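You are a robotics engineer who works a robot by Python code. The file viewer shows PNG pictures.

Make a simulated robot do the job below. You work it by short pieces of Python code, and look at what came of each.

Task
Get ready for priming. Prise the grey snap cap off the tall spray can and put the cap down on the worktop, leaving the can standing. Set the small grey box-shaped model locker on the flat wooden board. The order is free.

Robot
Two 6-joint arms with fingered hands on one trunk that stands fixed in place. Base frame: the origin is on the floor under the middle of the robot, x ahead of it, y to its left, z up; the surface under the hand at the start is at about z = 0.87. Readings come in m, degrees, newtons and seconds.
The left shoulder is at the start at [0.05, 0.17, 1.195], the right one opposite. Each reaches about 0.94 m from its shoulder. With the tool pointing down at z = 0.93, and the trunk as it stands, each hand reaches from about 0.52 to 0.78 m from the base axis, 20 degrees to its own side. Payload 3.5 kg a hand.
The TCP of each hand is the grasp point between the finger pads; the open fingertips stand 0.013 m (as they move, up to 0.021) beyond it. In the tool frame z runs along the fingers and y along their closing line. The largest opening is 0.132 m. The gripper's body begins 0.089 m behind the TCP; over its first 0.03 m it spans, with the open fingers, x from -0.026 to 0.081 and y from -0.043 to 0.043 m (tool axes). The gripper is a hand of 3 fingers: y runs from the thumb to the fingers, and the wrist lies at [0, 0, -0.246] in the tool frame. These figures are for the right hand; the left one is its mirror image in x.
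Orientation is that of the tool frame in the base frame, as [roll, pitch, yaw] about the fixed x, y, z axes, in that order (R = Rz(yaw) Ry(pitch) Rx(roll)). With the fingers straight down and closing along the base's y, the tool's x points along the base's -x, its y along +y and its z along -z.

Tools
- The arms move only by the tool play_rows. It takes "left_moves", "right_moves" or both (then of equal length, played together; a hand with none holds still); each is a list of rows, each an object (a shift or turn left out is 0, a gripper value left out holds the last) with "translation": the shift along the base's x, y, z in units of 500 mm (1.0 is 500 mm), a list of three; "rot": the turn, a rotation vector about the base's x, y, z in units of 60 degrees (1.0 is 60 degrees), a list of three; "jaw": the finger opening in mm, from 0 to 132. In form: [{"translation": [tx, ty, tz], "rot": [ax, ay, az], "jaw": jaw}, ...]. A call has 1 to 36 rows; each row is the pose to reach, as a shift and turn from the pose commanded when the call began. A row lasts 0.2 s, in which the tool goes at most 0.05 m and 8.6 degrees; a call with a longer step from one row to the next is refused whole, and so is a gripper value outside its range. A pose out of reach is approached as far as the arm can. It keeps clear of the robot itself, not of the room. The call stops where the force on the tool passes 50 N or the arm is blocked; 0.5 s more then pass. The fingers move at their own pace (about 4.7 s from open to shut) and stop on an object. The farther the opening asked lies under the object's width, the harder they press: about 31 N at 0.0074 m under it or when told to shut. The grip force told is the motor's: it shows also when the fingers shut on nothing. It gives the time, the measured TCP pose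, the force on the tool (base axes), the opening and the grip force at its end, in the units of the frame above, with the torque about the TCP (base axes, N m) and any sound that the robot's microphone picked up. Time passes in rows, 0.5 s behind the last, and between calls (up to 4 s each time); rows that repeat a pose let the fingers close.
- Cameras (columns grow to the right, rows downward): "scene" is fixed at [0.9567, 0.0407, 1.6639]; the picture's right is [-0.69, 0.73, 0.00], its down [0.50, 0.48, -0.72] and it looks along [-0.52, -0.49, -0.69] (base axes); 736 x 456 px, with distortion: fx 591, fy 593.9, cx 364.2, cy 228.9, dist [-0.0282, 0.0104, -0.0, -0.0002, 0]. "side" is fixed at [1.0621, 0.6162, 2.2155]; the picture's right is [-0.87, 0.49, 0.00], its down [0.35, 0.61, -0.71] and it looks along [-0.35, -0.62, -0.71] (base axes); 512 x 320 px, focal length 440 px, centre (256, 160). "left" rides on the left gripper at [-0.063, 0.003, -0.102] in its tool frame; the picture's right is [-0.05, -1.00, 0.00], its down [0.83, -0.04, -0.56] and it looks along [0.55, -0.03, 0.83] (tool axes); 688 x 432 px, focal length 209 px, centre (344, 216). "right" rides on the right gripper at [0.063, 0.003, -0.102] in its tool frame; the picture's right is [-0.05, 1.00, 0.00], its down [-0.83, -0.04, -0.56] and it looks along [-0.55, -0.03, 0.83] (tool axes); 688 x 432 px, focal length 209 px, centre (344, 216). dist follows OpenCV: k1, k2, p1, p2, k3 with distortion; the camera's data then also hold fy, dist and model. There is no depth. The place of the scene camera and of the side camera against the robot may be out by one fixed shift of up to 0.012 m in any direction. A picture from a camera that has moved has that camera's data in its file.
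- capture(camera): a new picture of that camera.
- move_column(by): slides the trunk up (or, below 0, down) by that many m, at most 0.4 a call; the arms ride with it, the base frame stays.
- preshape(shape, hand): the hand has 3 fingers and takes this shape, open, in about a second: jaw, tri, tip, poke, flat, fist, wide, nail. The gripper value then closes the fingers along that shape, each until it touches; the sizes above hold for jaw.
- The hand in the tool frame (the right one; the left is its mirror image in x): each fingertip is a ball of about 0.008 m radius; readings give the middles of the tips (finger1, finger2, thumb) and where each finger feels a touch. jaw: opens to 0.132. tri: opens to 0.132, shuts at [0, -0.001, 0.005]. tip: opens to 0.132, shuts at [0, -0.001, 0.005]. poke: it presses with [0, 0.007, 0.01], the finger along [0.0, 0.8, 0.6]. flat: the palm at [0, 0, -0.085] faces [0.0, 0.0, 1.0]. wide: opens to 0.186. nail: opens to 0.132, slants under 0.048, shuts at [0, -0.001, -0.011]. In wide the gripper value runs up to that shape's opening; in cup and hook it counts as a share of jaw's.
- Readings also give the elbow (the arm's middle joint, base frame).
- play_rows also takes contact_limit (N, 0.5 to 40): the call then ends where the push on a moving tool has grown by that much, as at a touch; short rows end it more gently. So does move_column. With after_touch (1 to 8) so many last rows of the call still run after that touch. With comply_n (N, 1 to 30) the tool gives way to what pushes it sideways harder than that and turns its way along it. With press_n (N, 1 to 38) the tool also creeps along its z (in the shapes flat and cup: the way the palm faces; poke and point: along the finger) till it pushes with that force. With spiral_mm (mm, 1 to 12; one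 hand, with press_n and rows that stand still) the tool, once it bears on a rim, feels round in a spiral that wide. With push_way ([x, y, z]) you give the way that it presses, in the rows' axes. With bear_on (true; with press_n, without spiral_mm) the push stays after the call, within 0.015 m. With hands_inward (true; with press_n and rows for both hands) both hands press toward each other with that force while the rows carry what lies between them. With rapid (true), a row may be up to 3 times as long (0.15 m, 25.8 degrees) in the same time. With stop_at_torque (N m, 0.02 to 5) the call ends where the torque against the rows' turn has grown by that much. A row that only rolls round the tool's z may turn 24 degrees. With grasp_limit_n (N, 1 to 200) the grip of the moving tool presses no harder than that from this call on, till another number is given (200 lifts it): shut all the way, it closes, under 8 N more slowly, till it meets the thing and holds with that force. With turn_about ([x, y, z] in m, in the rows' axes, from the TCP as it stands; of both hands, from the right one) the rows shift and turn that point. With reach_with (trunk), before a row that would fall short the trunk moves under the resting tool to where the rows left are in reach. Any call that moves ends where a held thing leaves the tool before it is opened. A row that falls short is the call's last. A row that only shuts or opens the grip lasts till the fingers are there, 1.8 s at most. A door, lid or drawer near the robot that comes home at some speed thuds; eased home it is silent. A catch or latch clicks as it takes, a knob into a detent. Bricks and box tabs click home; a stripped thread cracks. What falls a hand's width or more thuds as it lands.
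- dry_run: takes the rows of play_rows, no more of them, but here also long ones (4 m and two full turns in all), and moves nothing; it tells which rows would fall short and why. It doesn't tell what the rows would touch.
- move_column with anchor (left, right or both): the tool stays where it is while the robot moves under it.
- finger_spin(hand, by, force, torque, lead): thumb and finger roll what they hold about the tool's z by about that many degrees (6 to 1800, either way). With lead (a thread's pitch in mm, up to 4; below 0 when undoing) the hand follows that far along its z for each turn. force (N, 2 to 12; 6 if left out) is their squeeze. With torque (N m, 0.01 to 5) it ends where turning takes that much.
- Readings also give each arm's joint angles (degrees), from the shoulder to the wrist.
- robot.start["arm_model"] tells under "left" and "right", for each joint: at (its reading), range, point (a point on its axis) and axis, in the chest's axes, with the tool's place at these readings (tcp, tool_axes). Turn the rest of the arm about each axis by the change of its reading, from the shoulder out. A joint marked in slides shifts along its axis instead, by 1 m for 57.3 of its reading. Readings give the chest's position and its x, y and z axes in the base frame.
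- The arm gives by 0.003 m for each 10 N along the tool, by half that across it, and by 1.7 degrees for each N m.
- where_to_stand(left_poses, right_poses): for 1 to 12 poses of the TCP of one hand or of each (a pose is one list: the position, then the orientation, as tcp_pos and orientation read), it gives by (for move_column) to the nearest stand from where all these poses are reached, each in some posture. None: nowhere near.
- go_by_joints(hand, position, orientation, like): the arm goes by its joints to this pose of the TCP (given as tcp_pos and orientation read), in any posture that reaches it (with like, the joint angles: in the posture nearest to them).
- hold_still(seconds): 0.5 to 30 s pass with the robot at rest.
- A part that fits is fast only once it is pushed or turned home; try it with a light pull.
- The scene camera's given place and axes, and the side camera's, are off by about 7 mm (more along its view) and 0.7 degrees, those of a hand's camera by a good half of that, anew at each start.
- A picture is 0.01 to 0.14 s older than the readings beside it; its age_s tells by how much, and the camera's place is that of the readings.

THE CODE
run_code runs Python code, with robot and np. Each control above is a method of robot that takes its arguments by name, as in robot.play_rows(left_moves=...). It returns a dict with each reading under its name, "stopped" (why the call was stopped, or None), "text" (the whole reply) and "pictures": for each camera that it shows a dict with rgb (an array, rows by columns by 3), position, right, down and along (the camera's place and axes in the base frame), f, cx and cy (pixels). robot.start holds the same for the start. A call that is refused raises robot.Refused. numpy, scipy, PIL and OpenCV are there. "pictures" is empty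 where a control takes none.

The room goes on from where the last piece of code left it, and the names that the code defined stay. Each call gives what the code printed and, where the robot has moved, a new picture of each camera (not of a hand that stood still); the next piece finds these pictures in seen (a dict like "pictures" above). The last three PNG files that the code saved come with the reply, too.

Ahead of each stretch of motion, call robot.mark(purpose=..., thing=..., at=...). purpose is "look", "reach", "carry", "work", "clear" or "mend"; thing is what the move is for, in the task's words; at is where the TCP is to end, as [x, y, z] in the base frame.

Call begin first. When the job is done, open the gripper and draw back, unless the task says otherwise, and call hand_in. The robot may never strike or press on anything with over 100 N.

Request:
begin()

```text
The code runs in /workdir/runs/start0.
time_s: 0.0
left_tcp_pos: [0.6543, -0.0574, 1.1453]
left_orientation: [180.0, -0.1, -180.0]
left_force: [0.4, 0.3, 0.1]
left_moment: [0.01, 0.01, 0.01]
left_grip_width: 0.1318
left_grip_force: 0.0
left_shape: jaw
left_fingertips: [[-0.012, 0.0736, 0.0054], [0.0121, 0.0738, 0.0053], [-0.0004, -0.0752, 0.0036]]
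left_joint angles: [-20.5, 107.1, 0.0, 14.6, 0.0, -107.1, 110.5]
left_elbow: [0.5633, -0.0214, 1.3647]
right_tcp_pos: [0.4509, -0.5302, 1.1446]
right_orientation: [179.9, 0.0, 180.0]
right_force: [-0.3, 0.4, 0.2]
right_moment: [0.0, 0.01, 0.02]
right_grip_width: 0.1317
right_grip_force: 0.1
right_shape: jaw
right_fingertips: [[0.0119, 0.0742, 0.0048], [-0.0114, 0.0734, 0.0053], [0.0, -0.0747, 0.0034]]
right_joint angles: [41.9, 110.2, 0.0, 8.8, 0.0, -110.2, -131.8]
right_elbow: [0.382, -0.4669, 1.3586]
trunk travel left (down, up): [-0.68, 0.03]
chest position: [0.0003, -0.0013, 1.1947]
chest axes: [[1.0, 0.0004, -0.0001], [-0.0004, 1.0, 0.0007], [0.0001, -0.0007, 1.0]]
at 0 s; pictures: scene, right, left, side
```

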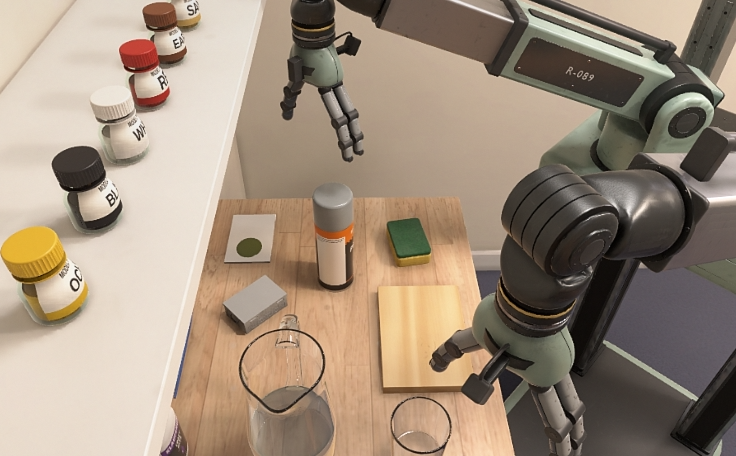

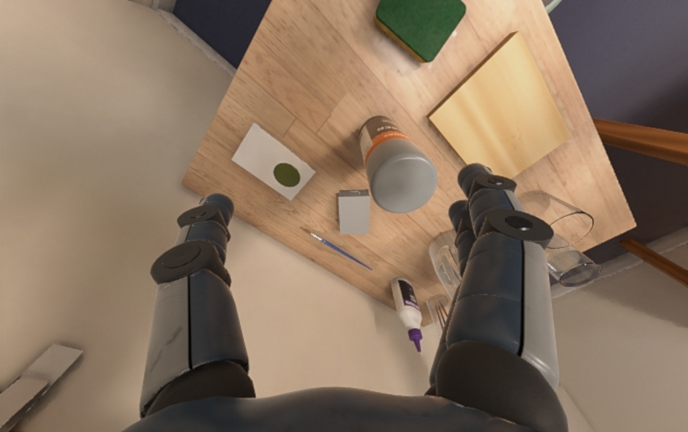

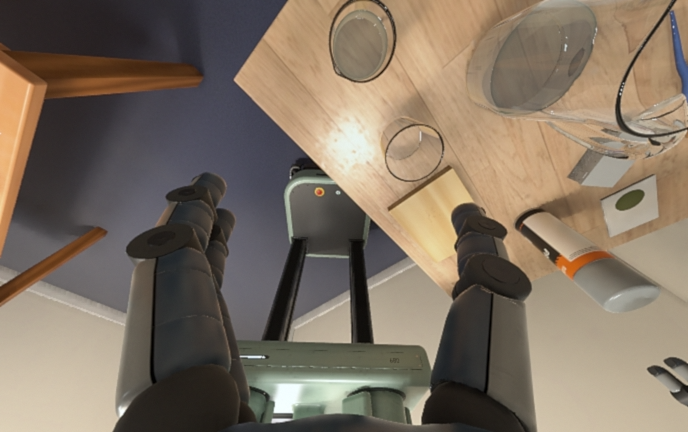

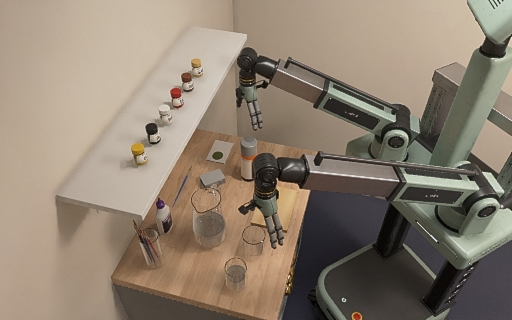

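```python
import numpy as np, cv2, json
from PIL import Image
S=robot.start
print(S.keys())
for k,p in S['pictures'].items():
    print(k,{a:(b if a!='rgb' else b.shape) for a,b in p.items()})
print(S['arm_model'])
print(S['text'])
def crop(p,box,s,name):
    im=Image.fromarray(np.array(p['rgb']).astype(np.uint8)).crop(box)
    im=im.resize((im.width*s,im.height*s),Image.LANCZOS); im.save(name)
P0=S['pictures']
crop(P0['scene'],(200,160,500,410),4,'a.png')
crop(P0['right'],(280,20,600,280),4,'b.png')
crop(P0['side'],(100,110,330,320),5,'c.png')
```

```text
dict_keys(['stopped', 'text', 'time_s', 'left_tcp_pos', 'left_orientation', 'left_force', 'left_moment', 'left_grip_width', 'left_grip_force', 'left_shape', 'left_fingertips', 'left_joint angles', 'left_elbow', 'right_tcp_pos', 'right_orientation', 'right_force', 'right_moment', 'right_grip_width', 'right_grip_force', 'right_shape', 'right_fingertips', 'right_joint angles', 'right_elbow', 'trunk travel left (down, up)', 'chest position', 'chest axes', 'pictures', 'arm_model'])
scene {'position': array([0.9567, 0.0407, 1.6639]), 'right': array([-0.6855,  0.7281,  0.    ]), 'down': array([ 0.5049,  0.4754, -0.7205]), 'along': array([-0.5246, -0.4939, -0.6935]), 'f': 591.0, 'cx': 364.2, 'cy': 228.9, 'fy': 593.9, 'dist': array([-0.0282,  0.0104, -0.    , -0.0002,  0.    ]), 'model': 'radial', 'age_s': 0.081, 'rgb': (456, 736, 3)}
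right {'position': array([ 0.3886, -0.5258,  1.2477]), 'right': array([0.0509, 0.9987, 0.002 ]), 'down': array([ 0.8304, -0.0434,  0.5554]), 'along': array([ 0.5548, -0.0266, -0.8316]), 'f': 209.4, 'cx': 344.0, 'cy': 216.0, 'age_s': 0.015, 'rgb': (432, 688, 3)}
left {'position': array([ 0.716 , -0.0521,  1.2479]), 'right': array([ 0.0537, -0.9985, -0.    ]), 'down': array([-0.83  , -0.0446,  0.5561]), 'along': array([-0.5553, -0.0298, -0.8311]), 'f': 209.4, 'cx': 344.0, 'cy': 216.0, 'age_s': 0.019, 'rgb': (432, 688, 3)}
side {'position': array([1.0621, 0.6162, 2.2155]), 'right': array([-0.8694,  0.4941,  0.    ]), 'down': array([ 0.3492,  0.6144, -0.7076]), 'along': array([-0.3496, -0.6151, -0.7067]), 'f': 439.6, 'cx': 256.0, 'cy': 160.0, 'age_s': 0.047, 'rgb': (320, 512, 3)}
{'left': {'at': [-20.45, 107.11, 0.01, 14.56, 0.01, -107.1, 110.47], 'range': [[-107.0, 107.0], [38.0, 138.0], [0.0, 0.0], [0.0, 16.0], [-164.0, 164.0], [-115.0, 115.0], [-172.0, 172.0]], 'point': [[0.0499, 0.1707, -0.1294], [0.0498, 0.1708, 0.0006], [0.3185, 0.0707, 0.089], [0.5639, -0.0208, 0.1697], [0.5639, -0.0208, 0.1697], [0.6535, -0.0542, 0.1992], [0.6535, -0.0542, 0.1342]], 'axis': [[-0.0001, 0.0007, 1.0], [-0.3494, -0.937, 0.0006], [0.0, 0.0, 0.0], [0.8954, -0.3337, 0.2946], [-0.8954, 0.3337, -0.2946], [-0.3494, -0.937, 0.0007], [-0.0003, 0.0008, 1.0]], 'slides': [False, False, False, True, False, False, False], 'tcp': [0.6535, -0.0544, -0.0471], 'tool_axes': [[-1.0, -0.0003, -0.0003], [-0.0003, 1.0, -0.0008], [0.0003, -0.0008, -1.0]]}, 'right': {'at': [41.87, 110.21, 0.0, 8.8, 0.03, -110.18, -131.83], 'range': [[-107.0, 107.0], [38.0, 138.0], [0.0, 0.0], [0.0, 16.0], [-164.0, 164.0], [-115.0, 115.0], [-172.0, 172.0]], 'point': [[0.0499, -0.1693, -0.1292], [0.0498, -0.1692, 0.0008], [0.2595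, -0.357, 0.1046], [0.3808, -0.4657, 0.1647], [0.3808, -0.4657, 0.1647], [0.4507, -0.5283, 0.1992], [0.4507, -0.5283, 0.1342]], 'axis': [[0.0001, -0.0007, -1.0], [-0.6674, -0.7447, 0.0004], [0.0, 0.0, 0.0], [0.6988, -0.6261, 0.3459], [0.6988, -0.6261, 0.3459], [-0.6673, -0.7448, 0.0], [0.0007, -0.0007, -1.0]], 'slides': [False, False, False, True, False, False, False], 'tcp': [0.4508, -0.5285, -0.0471], 'tool_axes': [[-1.0, 0.0004, -0.0007], [0.0004, 1.0, -0.0007], [0.0007, -0.0007, -1.0]]}}
time_s: 0.0
left_tcp_pos: [0.6543, -0.0574, 1.1453]
left_orientation: [180.0, -0.1, -180.0]
left_force: [0.4, 0.3, 0.1]
left_moment: [0.01, 0.01, 0.01]
left_grip_width: 0.1318
left_grip_force: 0.0
left_shape: jaw
left_fingertips: [[-0.012, 0.0736, 0.0054], [0.0121, 0.0738, 0.0053], [-0.0004, -0.0752, 0.0036]]
left_joint angles: [-20.5, 107.1, 0.0, 14.6, 0.0, -107.1, 110.5]
left_elbow: [0.5633, -0.0214, 1.3647]
right_tcp_pos: [0.4509, -0.5302, 1.1446]
right_orientation: [179.9, 0.0, 180.0]
right_force: [-0.3, 0.4, 0.2]
right_moment: [0.0, 0.01, 0.02]
right_grip_width: 0.1317
right_grip_force: 0.1
right_shape: jaw
right_fingertips: [[0.0119, 0.0742, 0.0048], [-0.0114, 0.0734, 0.0053], [0.0, -0.0747, 0.0034]]
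right_joint angles: [41.9, 110.2, 0.0, 8.8, 0.0, -110.2, -131.8]
right_elbow: [0.382, -0.4669, 1.3586]
trunk travel left (down, up): [-0.68, 0.03]
chest position: [0.0003, -0.0013, 1.1947]
chest axes: [[1.0, 0.0004, -0.0001], [-0.0004, 1.0, 0.0007], [0.0001, -0.0007, 1.0]]
at 0 s; pictures: a.png, b.png, c.png
```

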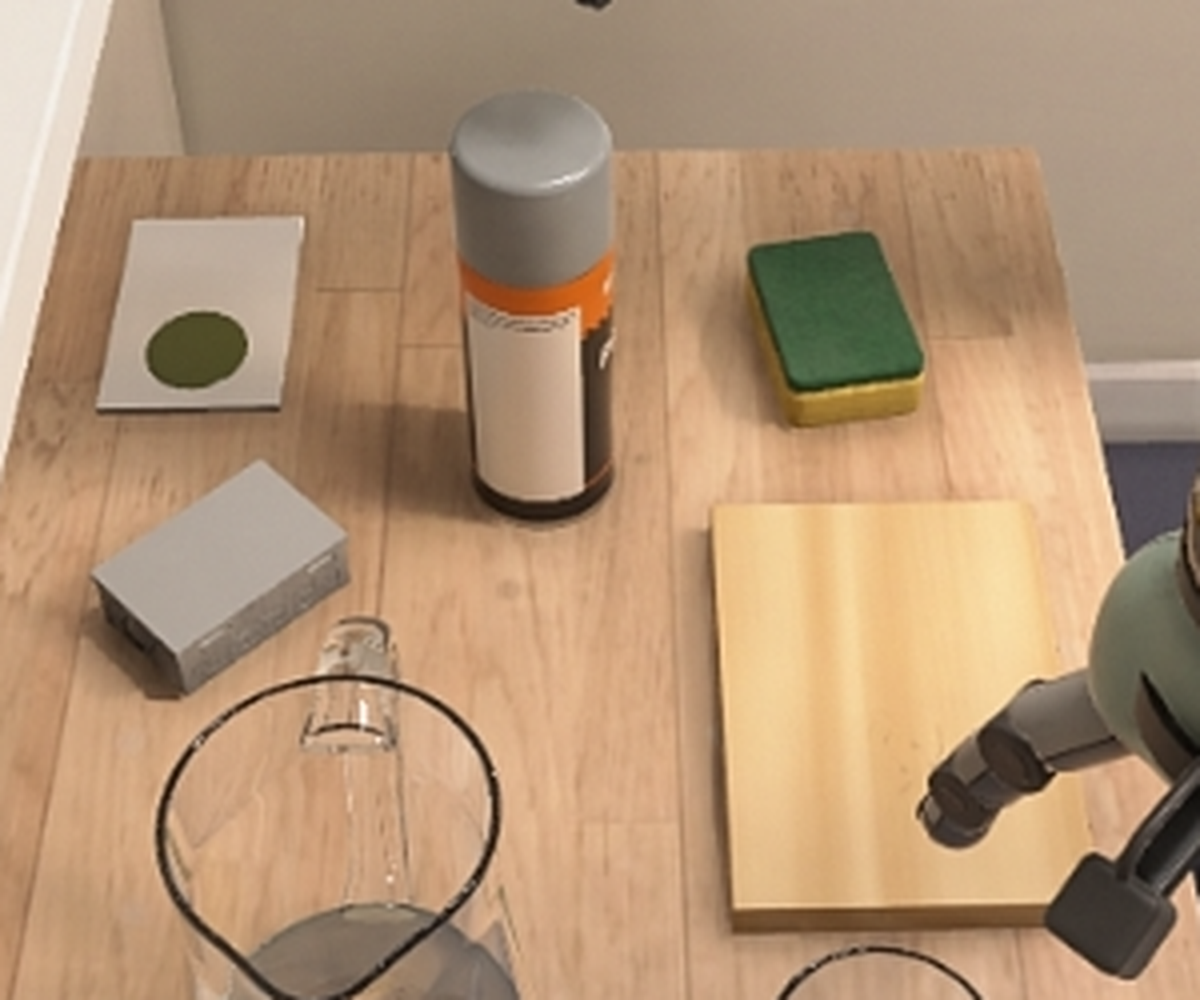

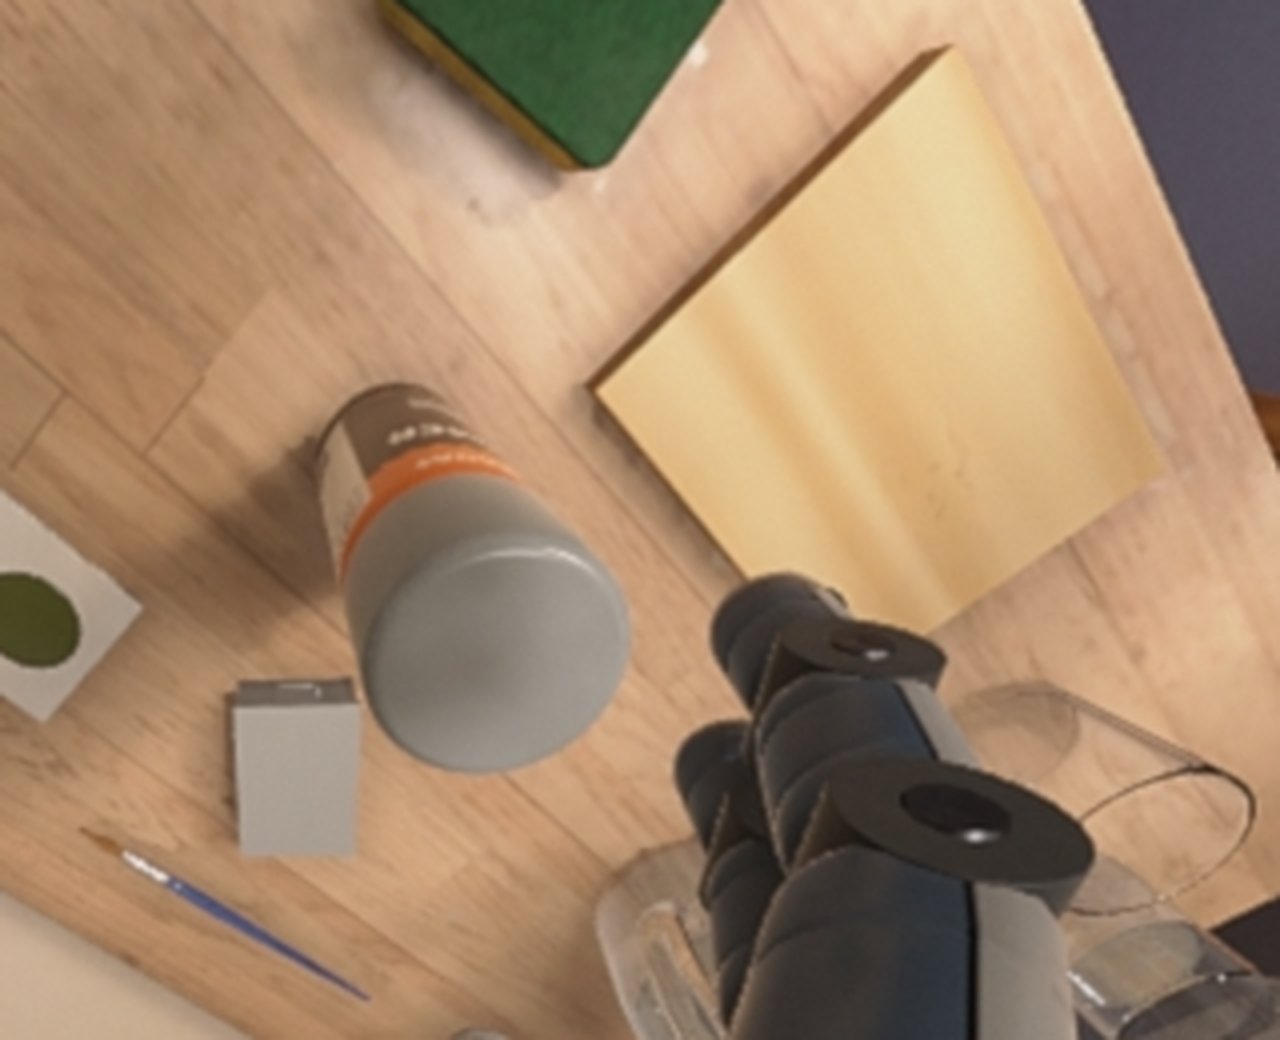

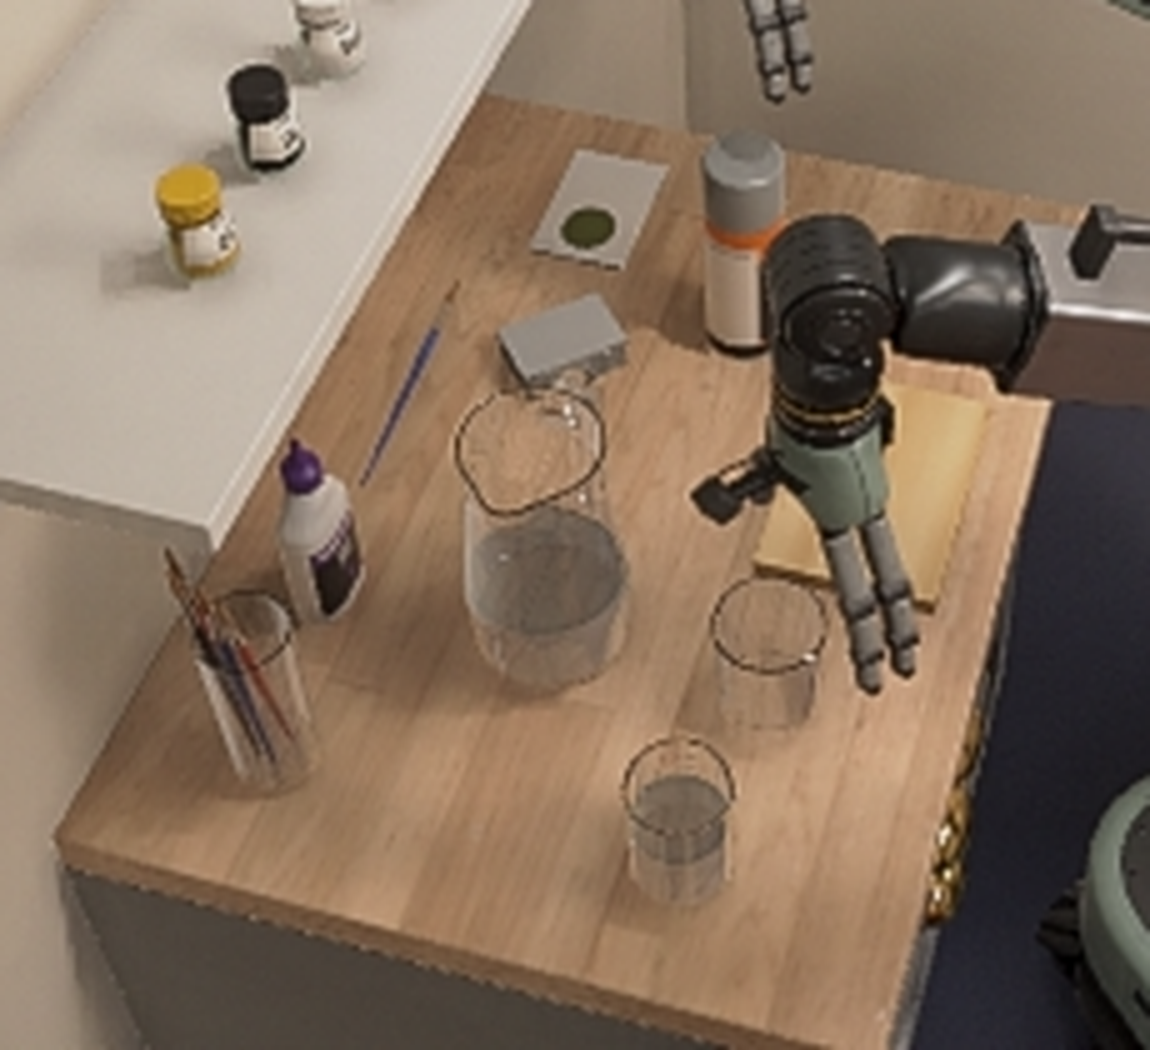

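```python
def ray(p,u,v):
    fx=p['f'];fy=p.get('fy',fx)
    if 'dist' in p:
        K=np.array([[fx,0,p['cx']],[0,fy,p['cy']],[0,0,1.]])
        x,y=cv2.undistortPoints(np.array([[[u,v]]],float),K,np.array(p['dist'],float))[0,0]
    else: x,y=(u-p['cx'])/fx,(v-p['cy'])/fy
    d=np.array(p['along'])+x*np.array(p['right'])+y*np.array(p['down'])
    return np.array(p['position']),d/np.linalg.norm(d)
def onz(p,u,v,z):
    o,d=ray(p,u,v); return o+d*(z-o[2])/d[2]
def proj(p,X):
    X=np.array(X,float)-p['position']; z=X@p['along']; x=X@p['right']/z; y=X@p['down']/z
    if 'dist' in p:
        k=p['dist'];r2=x*x+y*y;s=1+k[0]*r2+k[1]*r2*r2
        x,y=x*s+2*k[2]*x*y+k[3]*(r2+2*x*x),y*s+k[2]*(r2+2*y*y)+2*k[3]*x*y
    return np.array([p['cx']+p['f']*x,p['cy']+p.get('fy',p['f'])*y]).T
def tri(*obs):
    A=np.zeros((3,3));b=np.zeros(3);R=[]
    for p,u,v in obs:
        o,d=ray(p,u,v);M=np.eye(3)-np.outer(d,d);A+=M;b+=M@o;R.append((o,M))
    X=np.linalg.solve(A,b)
    return X.round(4),[round(float(np.linalg.norm(M@(X-o))),4) for o,M in R]
np.set_printoptions(suppress=True,precision=4)
sc,rc,lc,sd=P0['scene'],P0['right'],P0['left'],P0['side']
A=lambda x,y:(sc,200+x/4-.5,160+y/4-.5)
B=lambda x,y:(rc,280+x/4-.5,20+y/4-.5)
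C=lambda x,y:(sd,100+x/5-.5,110+y/5-.5)
print('board far-left',tri(A(714,506),B(594,388)))
print('board far-right',tri(A(1028,503),B(952,47),C(986,402)))
print('board near-left',tri(A(733,908),C(755,562),(lc,453,168)))
print('board near-right',tri(B(1170,470),C(934,598),(lc,389,210)))
print('cap top',tri(A(531,140),B(497,655),C(744,158)))
print('locker',tri(A(261,460),B(236,707),C(597,295)),tri(A(347,535),B(359,704),C(627,339)),tri(A(177,655),B(354,855),C(530,377)),tri(A(92,574),B(241,855),C(499,333)))
print('card',tri(A(279,407),B(142,606),C(622,266)),tri(A(98,408),B(43,720),C(531,251)))
print('table corner', tri(A(1035,148),(rc,0,0))[0], onz(*A(1035,148),.87), onz(*C(1050,402),.87), onz(*C(55,835),.87),onz(*C(890,1040),.87), onz(lc,234,79,.87),onz(rc,182,181,.87),onz(rc,636,224,.87))
print('can base',onz(*A(543,519),.87),onz(*A(472,480),.87),onz(*A(613,475),.87))
print('jug rim',tri(A(328,820),C(531,445)))
print('glass1 rim',tri((sc,421,426),C(768,625),(lc,414,152)))
print('glass2 rim',tri(C(679,787),(lc,362,38)))
print('sponge',tri(A(790,390),B(592,168)),[onz(*A(*q),.9) for q in [(750,248),(875,232),(924,370),(790,390)]])
crop(P0['left'],(380,0,688,330),4,'a.png')
crop(P0['side'],(30,0,330,320),4,'c.png')
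```

```text
board far-left (array([ 0.4511, -0.3975,  0.8848]), [0.0037, 0.0037])
board far-right (array([ 0.3552, -0.3025,  0.8923]), [0.0084, 0.0037, 0.0061])
board near-left (array([ 0.5842, -0.2679,  0.8731]), [0.004, 0.006, 0.0043])
board near-right (array([ 0.4922, -0.1594,  0.8936]), [0.0025, 0.0066, 0.0071])
cap top (array([ 0.476 , -0.4767,  1.0693]), [0.0074, 0.0031, 0.0074])
locker (array([ 0.5759, -0.5484,  0.9061]), [0.0054, 0.0049, 0.0061]) (array([ 0.5772, -0.4912,  0.9062]), [0.0064, 0.0047, 0.0067]) (array([ 0.6646, -0.4923,  0.9076]), [0.0069, 0.0042, 0.0069]) (array([ 0.6638, -0.5512,  0.9048]), [0.005, 0.0044, 0.0057])
card (array([ 0.5345, -0.5898,  0.88  ]), [0.0075, 0.0047, 0.0083]) (array([ 0.5927, -0.6481,  0.8783]), [0.0056, 0.0048, 0.0067])
table corner [ 0.4755 -0.2878  1.3164] [ 0.1541 -0.4495  0.87  ] [ 0.2927 -0.2986  0.87  ] [ 1.1083 -0.3104  0.87  ] [0.688  0.0966 0.87  ] [0.7032 0.1136 0.87  ] [ 0.5422 -0.8488  0.87  ] [0.6961 0.1123 0.87  ]
can base [ 0.5014 -0.4576  0.87  ] [ 0.5072 -0.4966  0.87  ] [ 0.4621 -0.453   0.87  ]
jug rim (array([ 0.7431, -0.2884,  1.0874]), [0.0033, 0.0033])
glass1 rim (array([ 0.6375, -0.1547,  0.9697]), [0.0051, 0.0051, 0.0051])
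glass2 rim (array([ 0.748 , -0.0683,  0.9843]), [0.0008, 0.0008])
sponge (array([ 0.3816, -0.4136,  0.8932]), [0.0048, 0.0048]) [array([ 0.3347, -0.4857,  0.9   ]), array([ 0.2857, -0.4498,  0.9   ]), array([ 0.3406, -0.3761,  0.9   ]), array([ 0.3911, -0.4118,  0.9   ])]
at 0 s; pictures: a.png, c.png
```

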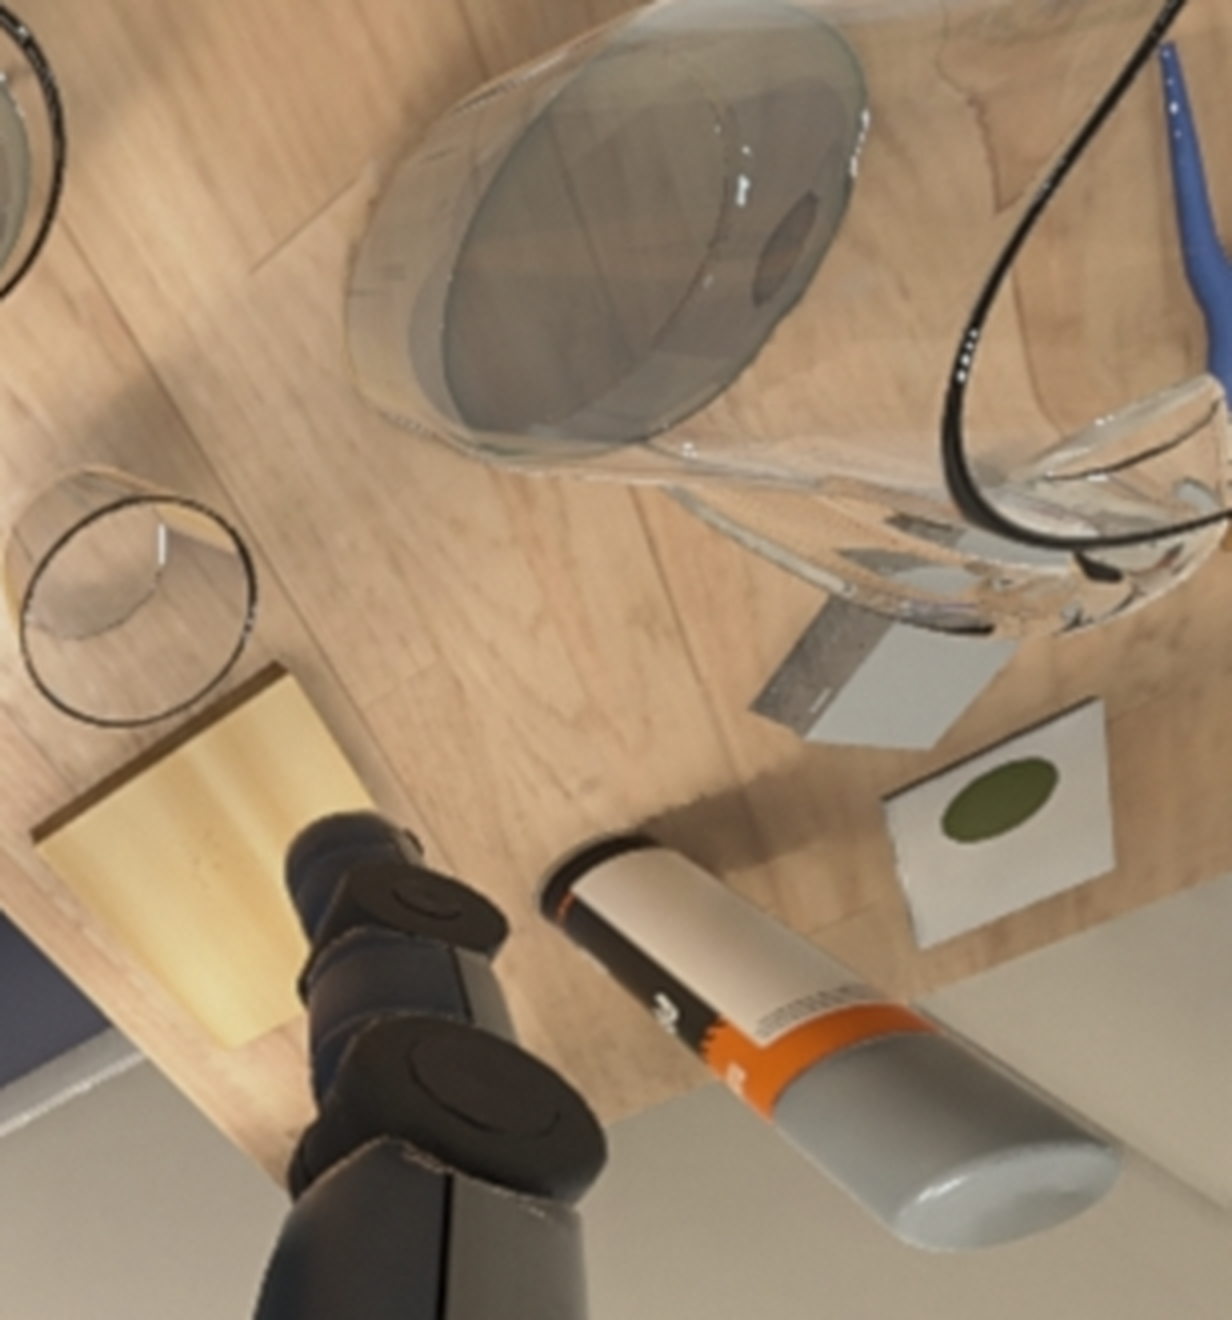

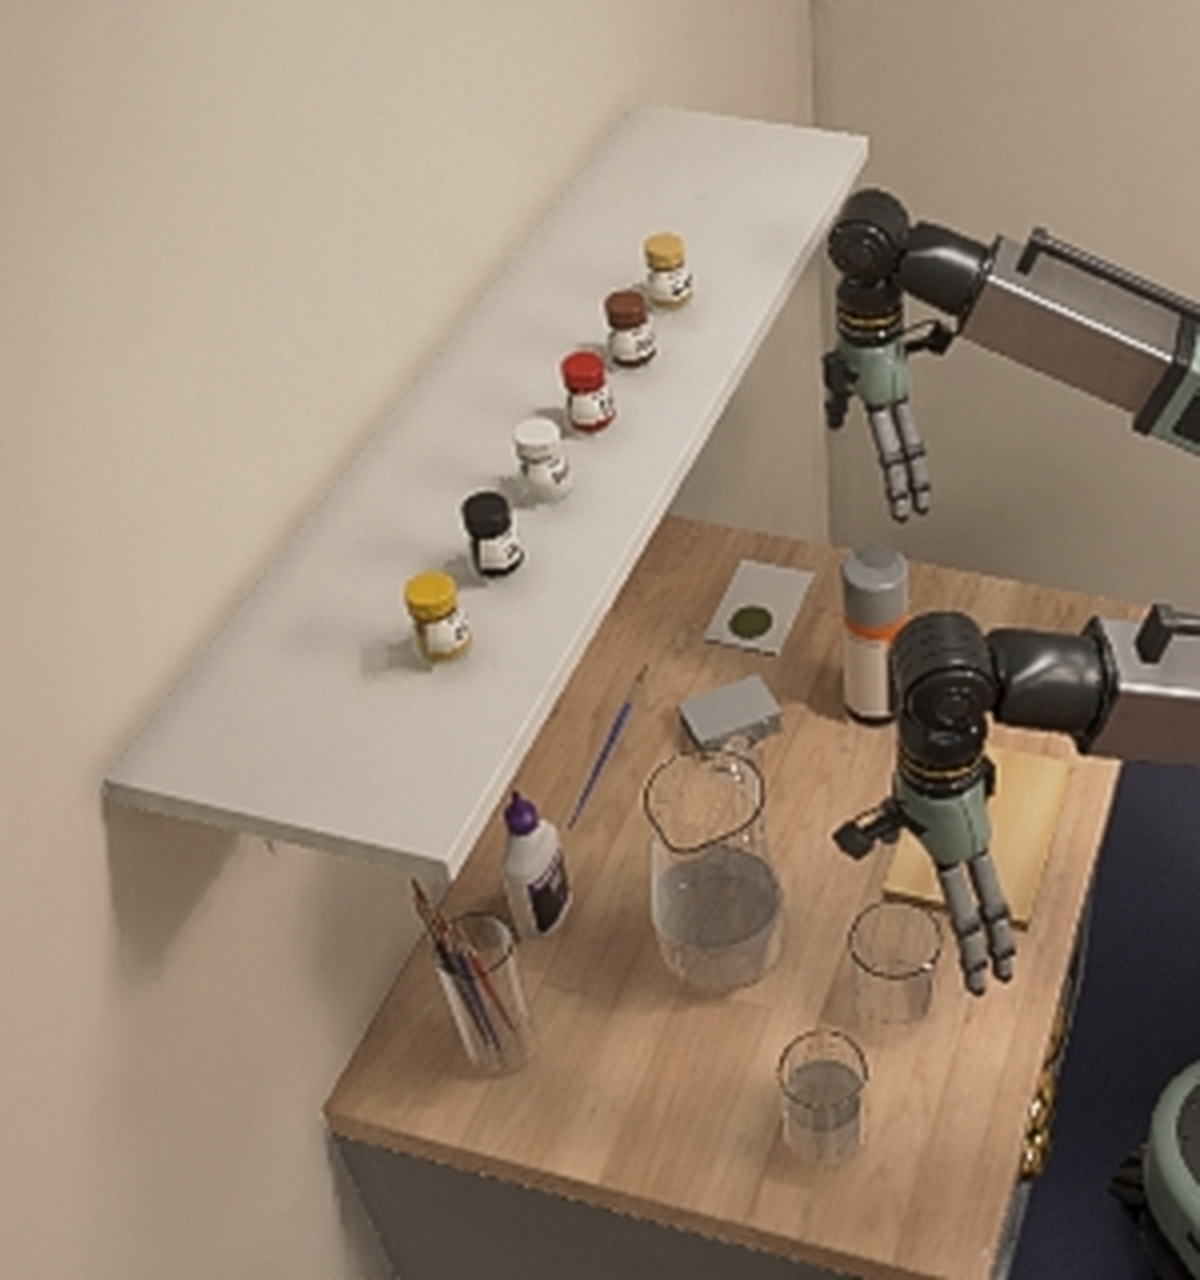

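```python
from scipy.spatial.transform import Rotation as Ro
def Rm(o): return Ro.from_euler('xyz',o,degrees=True).as_matrix()
def tips(r,h): return np.array(r[h+'_tcp_pos'])+np.array(r[h+'_fingertips'])@Rm(r[h+'_orientation']).T
def zoom(p,box,s,pts=[],lines=[]):
    im=Image.fromarray(np.array(p['rgb']).astype(np.uint8)).crop(box)
    im=np.array(im.resize((im.width*s,im.height*s),Image.BICUBIC))
    f=lambda X:tuple(int(round(c)) for c in (proj(p,X)+.5-np.array(box[:2]))*s)
    for X in pts: cv2.drawMarker(im,f(X),(255,0,0),cv2.MARKER_CROSS,10,1)
    for L in lines:
        for a,b in zip(L[:-1],L[1:]): cv2.line(im,f(a),f(b),(0,255,0),1,cv2.LINE_AA)
    return im
T=list(tips(S,'right'))+list(tips(S,'left'))
print(T)
Image.fromarray(zoom(sc,(270,80,380,180),8,T)).save('a.png')
Image.fromarray(zoom(sd,(225,90,305,260),6,T)).save('b.png')
Image.fromarray(zoom(sc,(410,320,520,410),8,T)).save('c.png')
```

```text
[array([ 0.439 , -0.456 ,  1.1399]), array([ 0.4623, -0.4568,  1.1394]), array([ 0.4509, -0.6049,  1.1411]), array([0.6663, 0.0162, 1.1399]), array([0.6422, 0.0164, 1.14  ]), array([ 0.6547, -0.1326,  1.1417])]
at 0 s; pictures: a.png, b.png, c.png
```

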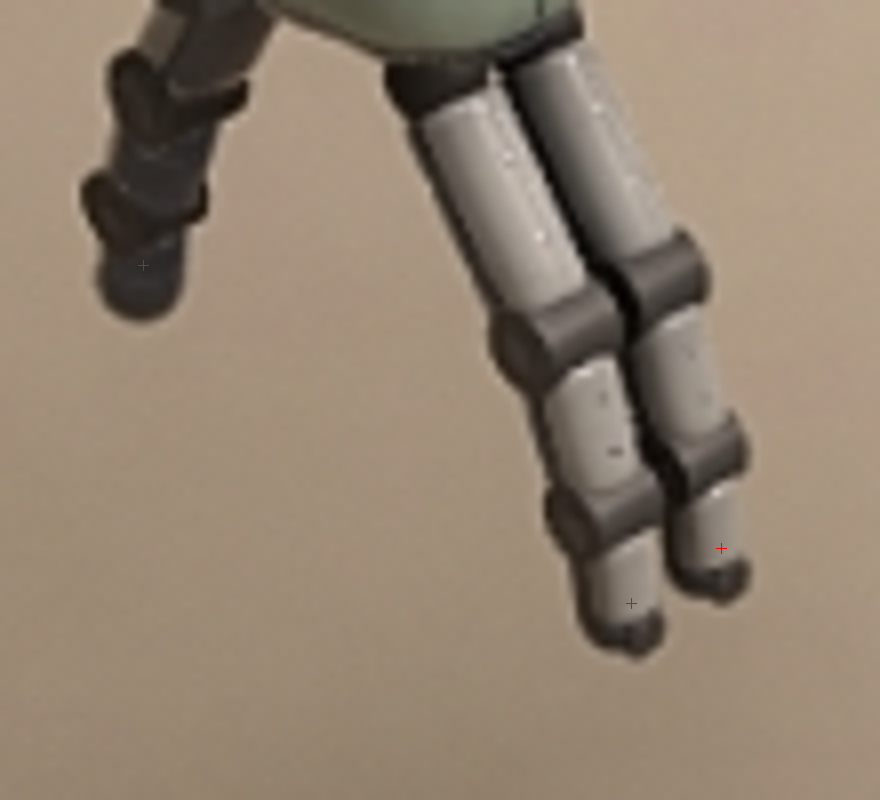

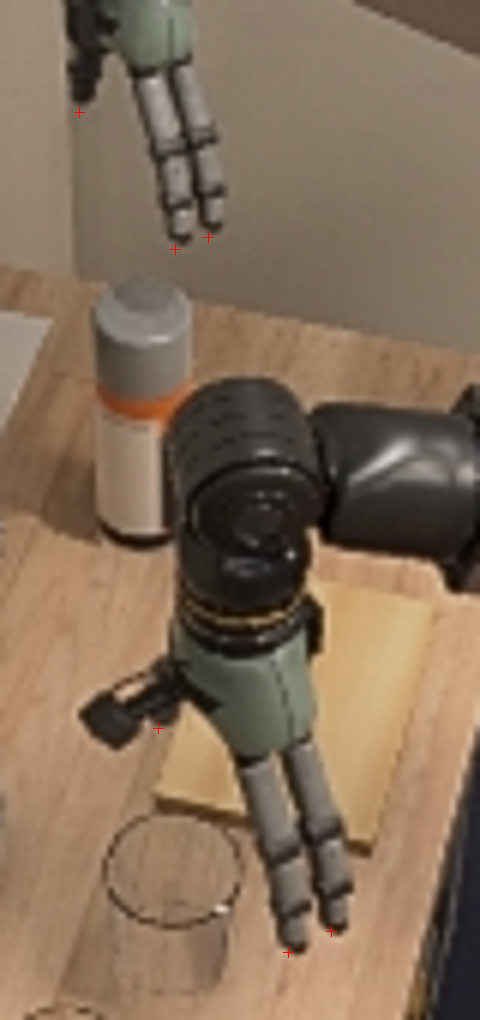

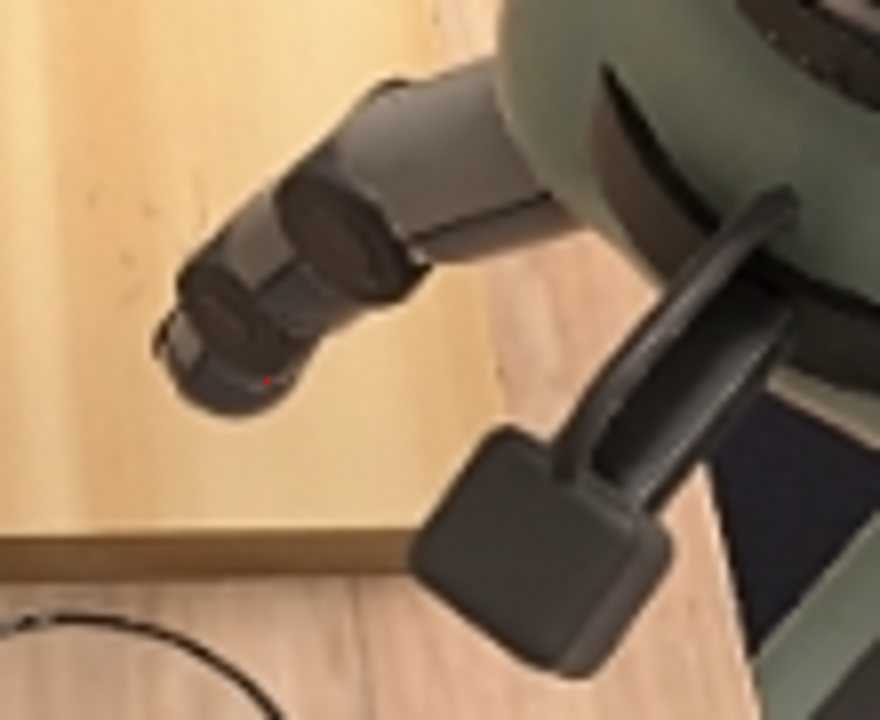

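```python
from scipy.optimize import least_squares
D=lambda x,y:(lc,380+x/4-.5,y/4-.5)
Z1=lambda x,y:(sc,270+x/8-.5,80+y/8-.5)
Z2=lambda x,y:(sd,225+x/6-.5,90+y/6-.5)
Z3=lambda x,y:(sc,410+x/8-.5,320+y/8-.5)
cams=[sc,sd,rc,lc]
ci=lambda p:[i for i,c in enumerate(cams) if c is p][0]
known=[(T[2],Z1(141,280)),(T[1],Z1(620,612)),(T[0],Z1(708,560)),(T[5],Z3(235,353)),(T[2],Z2(83,88)),(T[1],Z2(179,229)),(T[0],Z2(212,218)),(T[3],Z2(292,936)),(T[4],Z2(334,917))]
pts={'bFL':[A(714,506),B(594,388)],'bFR':[A(1028,503),B(952,47),C(986,402),D(230,1047)],
'bNL':[A(733,908),C(755,562),D(289,672)],'bNR':[B(1170,470),C(934,598),D(35,845)],
'l1':[A(261,460),B(236,707),C(597,295),D(930,749)],'l2':[A(347,535),B(359,704),C(627,339),D(805,741)],'l3':[A(177,655),B(354,855),C(530,377)],'l4':[A(92,574),B(241,855),C(499,333)],
'l2b':[A(349,580),B(352,680),D(751,709)],
'c1':[A(279,407),B(142,606),C(622,266),D(884,801)],'c2':[A(98,408),B(43,720),C(531,251),D(1101,701)],
'c3':[A(134,219),C(578,151),D(1115,866),(rc,231,159)],'c4':[A(304,217),C(669,165),D(922,949),(rc,254,122)],
't1':[(lc,234,79),(rc,636,224)],
'cap':[A(531,140),B(497,655),C(744,158),D(1010,1198)]}
names=list(pts)
def adj(c,d):
    q=dict(c);R=Ro.from_rotvec(d[3:]).as_matrix()
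    q['position']=c['position']+d[:3]
    for k in('right','down','along'):q[k]=R@c[k]
    return q
def res(x):
    cs=[adj(c,x[6*i:6*i+6]) for i,c in enumerate(cams)];r=[]
    for i in range(4):
        s=[.008,.012] if i<2 else [.003,.005]
        r+=list(x[6*i:6*i+3]/s[0])+list(x[6*i+3:6*i+6]/s[1])
    for X,(p,u,v) in known: r+=list((proj(cs[ci(p)],X)-[u,v])/1.)
    for j,n in enumerate(names):
        for p,u,v in pts[n]: r+=list((proj(cs[ci(p)],x[24+3*j:27+3*j])-[u,v])/(2 if n=='cap' else .6))
    return np.array(r)
x0=np.r_[np.zeros(24),np.concatenate([tri(*pts[n])[0] for n in names])]
sol=least_squares(res,x0,loss='soft_l1');x=sol.x
print(sol.cost,np.abs(res(x)).max());print(x[:24].reshape(4,6))
PT={n:x[24+3*j:27+3*j] for j,n in enumerate(names)}
for n in names:print(n,PT[n])
CA=x[:24].reshape(4,6)
sc2,sd2,rc2,lc2=[adj(c,CA[i]) for i,c in enumerate(cams)]
def circ(c,r,z,n=48): return [np.array([c[0]+r*np.cos(t),c[1]+r*np.sin(t),z]) for t in np.linspace(0,2*np.pi,n)]
c=PT['cap']
L=[circ(c,.028,z) for z in(.872,1.015,c[2])]
Image.fromarray(np.hstack([zoom(sc2,(295,170,375,310),6,lines=L),zoom(rc2,(345,100,455,240),6,lines=L)])).save('a.png')
Image.fromarray(zoom(lc2,(500,190,680,330),6,lines=L)).save('b.png')
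```

```text
10.56668487862622 1.1578108990713551
[[ 0.0073  0.0079  0.0012 -0.0012  0.0098  0.002 ]
 [-0.0002 -0.0005  0.0013  0.0064 -0.0039  0.0011]
 [ 0.0028 -0.0001 -0.0002 -0.0038 -0.0023 -0.0025]
 [ 0.0015 -0.0018  0.      0.0011  0.0007  0.0028]]
bFL [ 0.4518 -0.3971  0.8864]
bFR [ 0.356  -0.2988  0.8872]
bNL [ 0.5862 -0.2632  0.872 ]
bNR [ 0.4953 -0.1567  0.8889]
l1 [ 0.5783 -0.547   0.9028]
l2 [ 0.5795 -0.4892  0.9016]
l3 [ 0.6688 -0.4907  0.9023]
l4 [ 0.6669 -0.55    0.9008]
l2b [ 0.5814 -0.4897  0.8724]
c1 [ 0.537  -0.5888  0.8737]
c2 [ 0.5957 -0.6473  0.8755]
c3 [ 0.5061 -0.7377  0.8759]
c4 [ 0.4466 -0.6772  0.8768]
t1 [0.7036 0.1142 0.8656]
cap [ 0.4789 -0.4745  1.0666]
at 0 s; pictures: a.png, b.png
```

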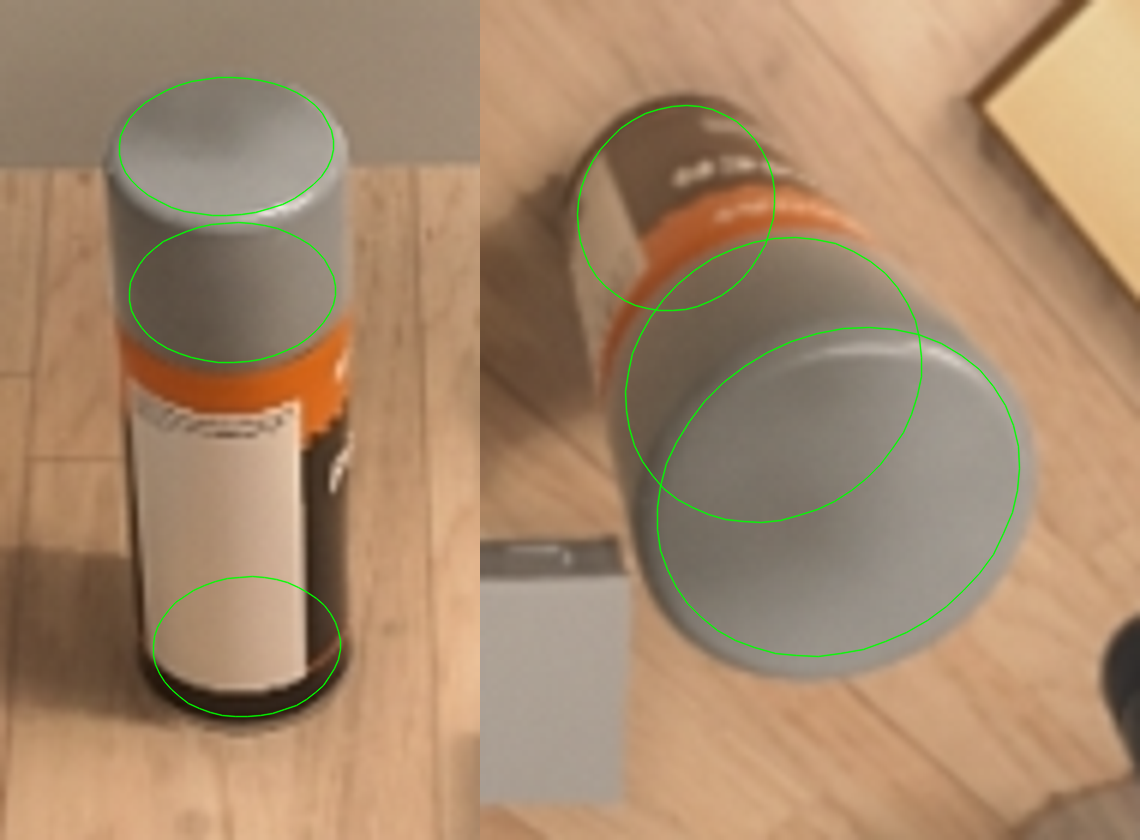

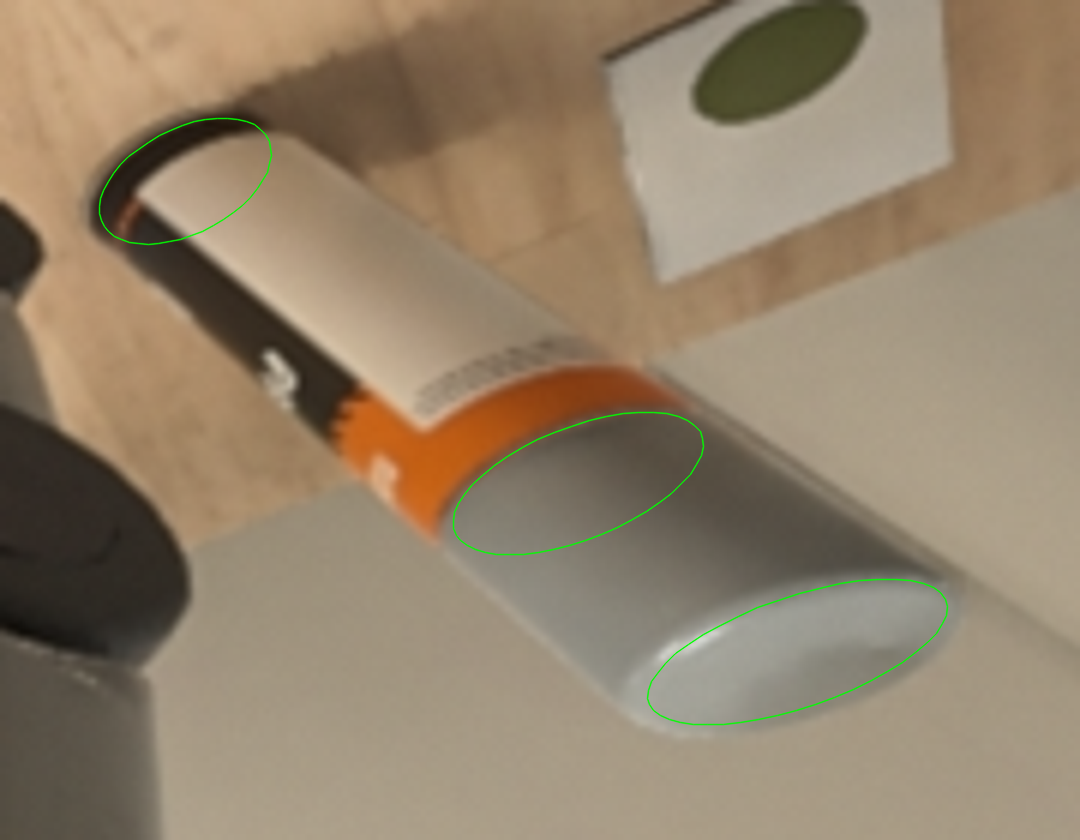

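```python
def plane(p,a,b):
    o,d1=ray(p,*a);_,d2=ray(p,*b);n=np.cross(d1,d2);return n/np.linalg.norm(n),o
E=lambda x,y:(30+x/4-.5,y/4-.5)
Image.fromarray(zoom(sc,(120,0,360,456),3)).save('a.png')
n,o=plane(sc2,(262,0),(143,455))
for q in [E(447,862),E(866,137)]:
    oo,d=ray(sd2,*q);print('shelf corner',oo+d*((o-oo)@n)/(d@n))
print('yellow cap',tri((sc2,32,245),(sd2,*E(431,588))),'red',tri((sc2,138,48),(sd2,*E(583,364))))
print('handle top',tri((sc2,*A(360,630)[1:]),(sd2,*C(573,382)[1:]),(lc2,*D(1190,560)[1:])))
print('jug rim',tri((sc2,*A(328,820)[1:]),(sd2,*C(531,445)[1:])))
print('glass1',tri((sc2,421,426),(sd2,*C(768,625)[1:]),(lc2,414,152)))
# arm overlay
def armlines(sh,wr,hw,hh,s0,s1):
    d=wr-sh;d/=np.linalg.norm(d);l=np.cross([0,0,1],d);l/=np.linalg.norm(l);u=np.cross(d,l)
    L=[[sh,wr]]
    for s in (s0,s1):
        L.append([wr-d*s+a*hw*l+b*hh*u for a,b in[(1,1),(1,-1),(-1,-1),(-1,1),(1,1)]])
    return L
ch=np.array(S['chest position'])
L=[]
for h in('left','right'):
    m=S['arm_model'][h];L+=armlines(ch+m['point'][1],ch+m['point'][5],.04,.05,.11,.25)
Image.fromarray(zoom(sd2,(230,30,430,230),6,lines=L)).save('b.png')
J=np.array([.745,-.286])
hd=np.array([-.74,-.67])
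L=[circ(J,.055,1.085),circ(J,.065,.9)]+[[np.r_[J+hd*r,.872],np.r_[J+hd*r,1.085]] for r in(.1,.12)]
Image.fromarray(np.hstack([zoom(sc2,(220,286,350,456),4,lines=L),zoom(lc2,(460,0,688,170),4,lines=L)])).save('c.png')
```

```text
shelf corner [ 0.9812 -0.0962  1.3569]
shelf corner [ 0.3752 -0.6702  1.3966]
yellow cap (array([ 0.9142, -0.305 ,  1.384 ]), [0.0007, 0.0007]) red (array([ 0.7366, -0.4556,  1.4103]), [0.0014, 0.0014])
handle top (array([ 0.6882, -0.3387,  1.0639]), [0.0036, 0.0033, 0.0004])
jug rim (array([ 0.7439, -0.2874,  1.0777]), [0.0002, 0.0002])
glass1 (array([ 0.6365, -0.1546,  0.9597]), [0.0001, 0.0005, 0.0006])
at 0 s; pictures: a.png, b.png, c.png
```

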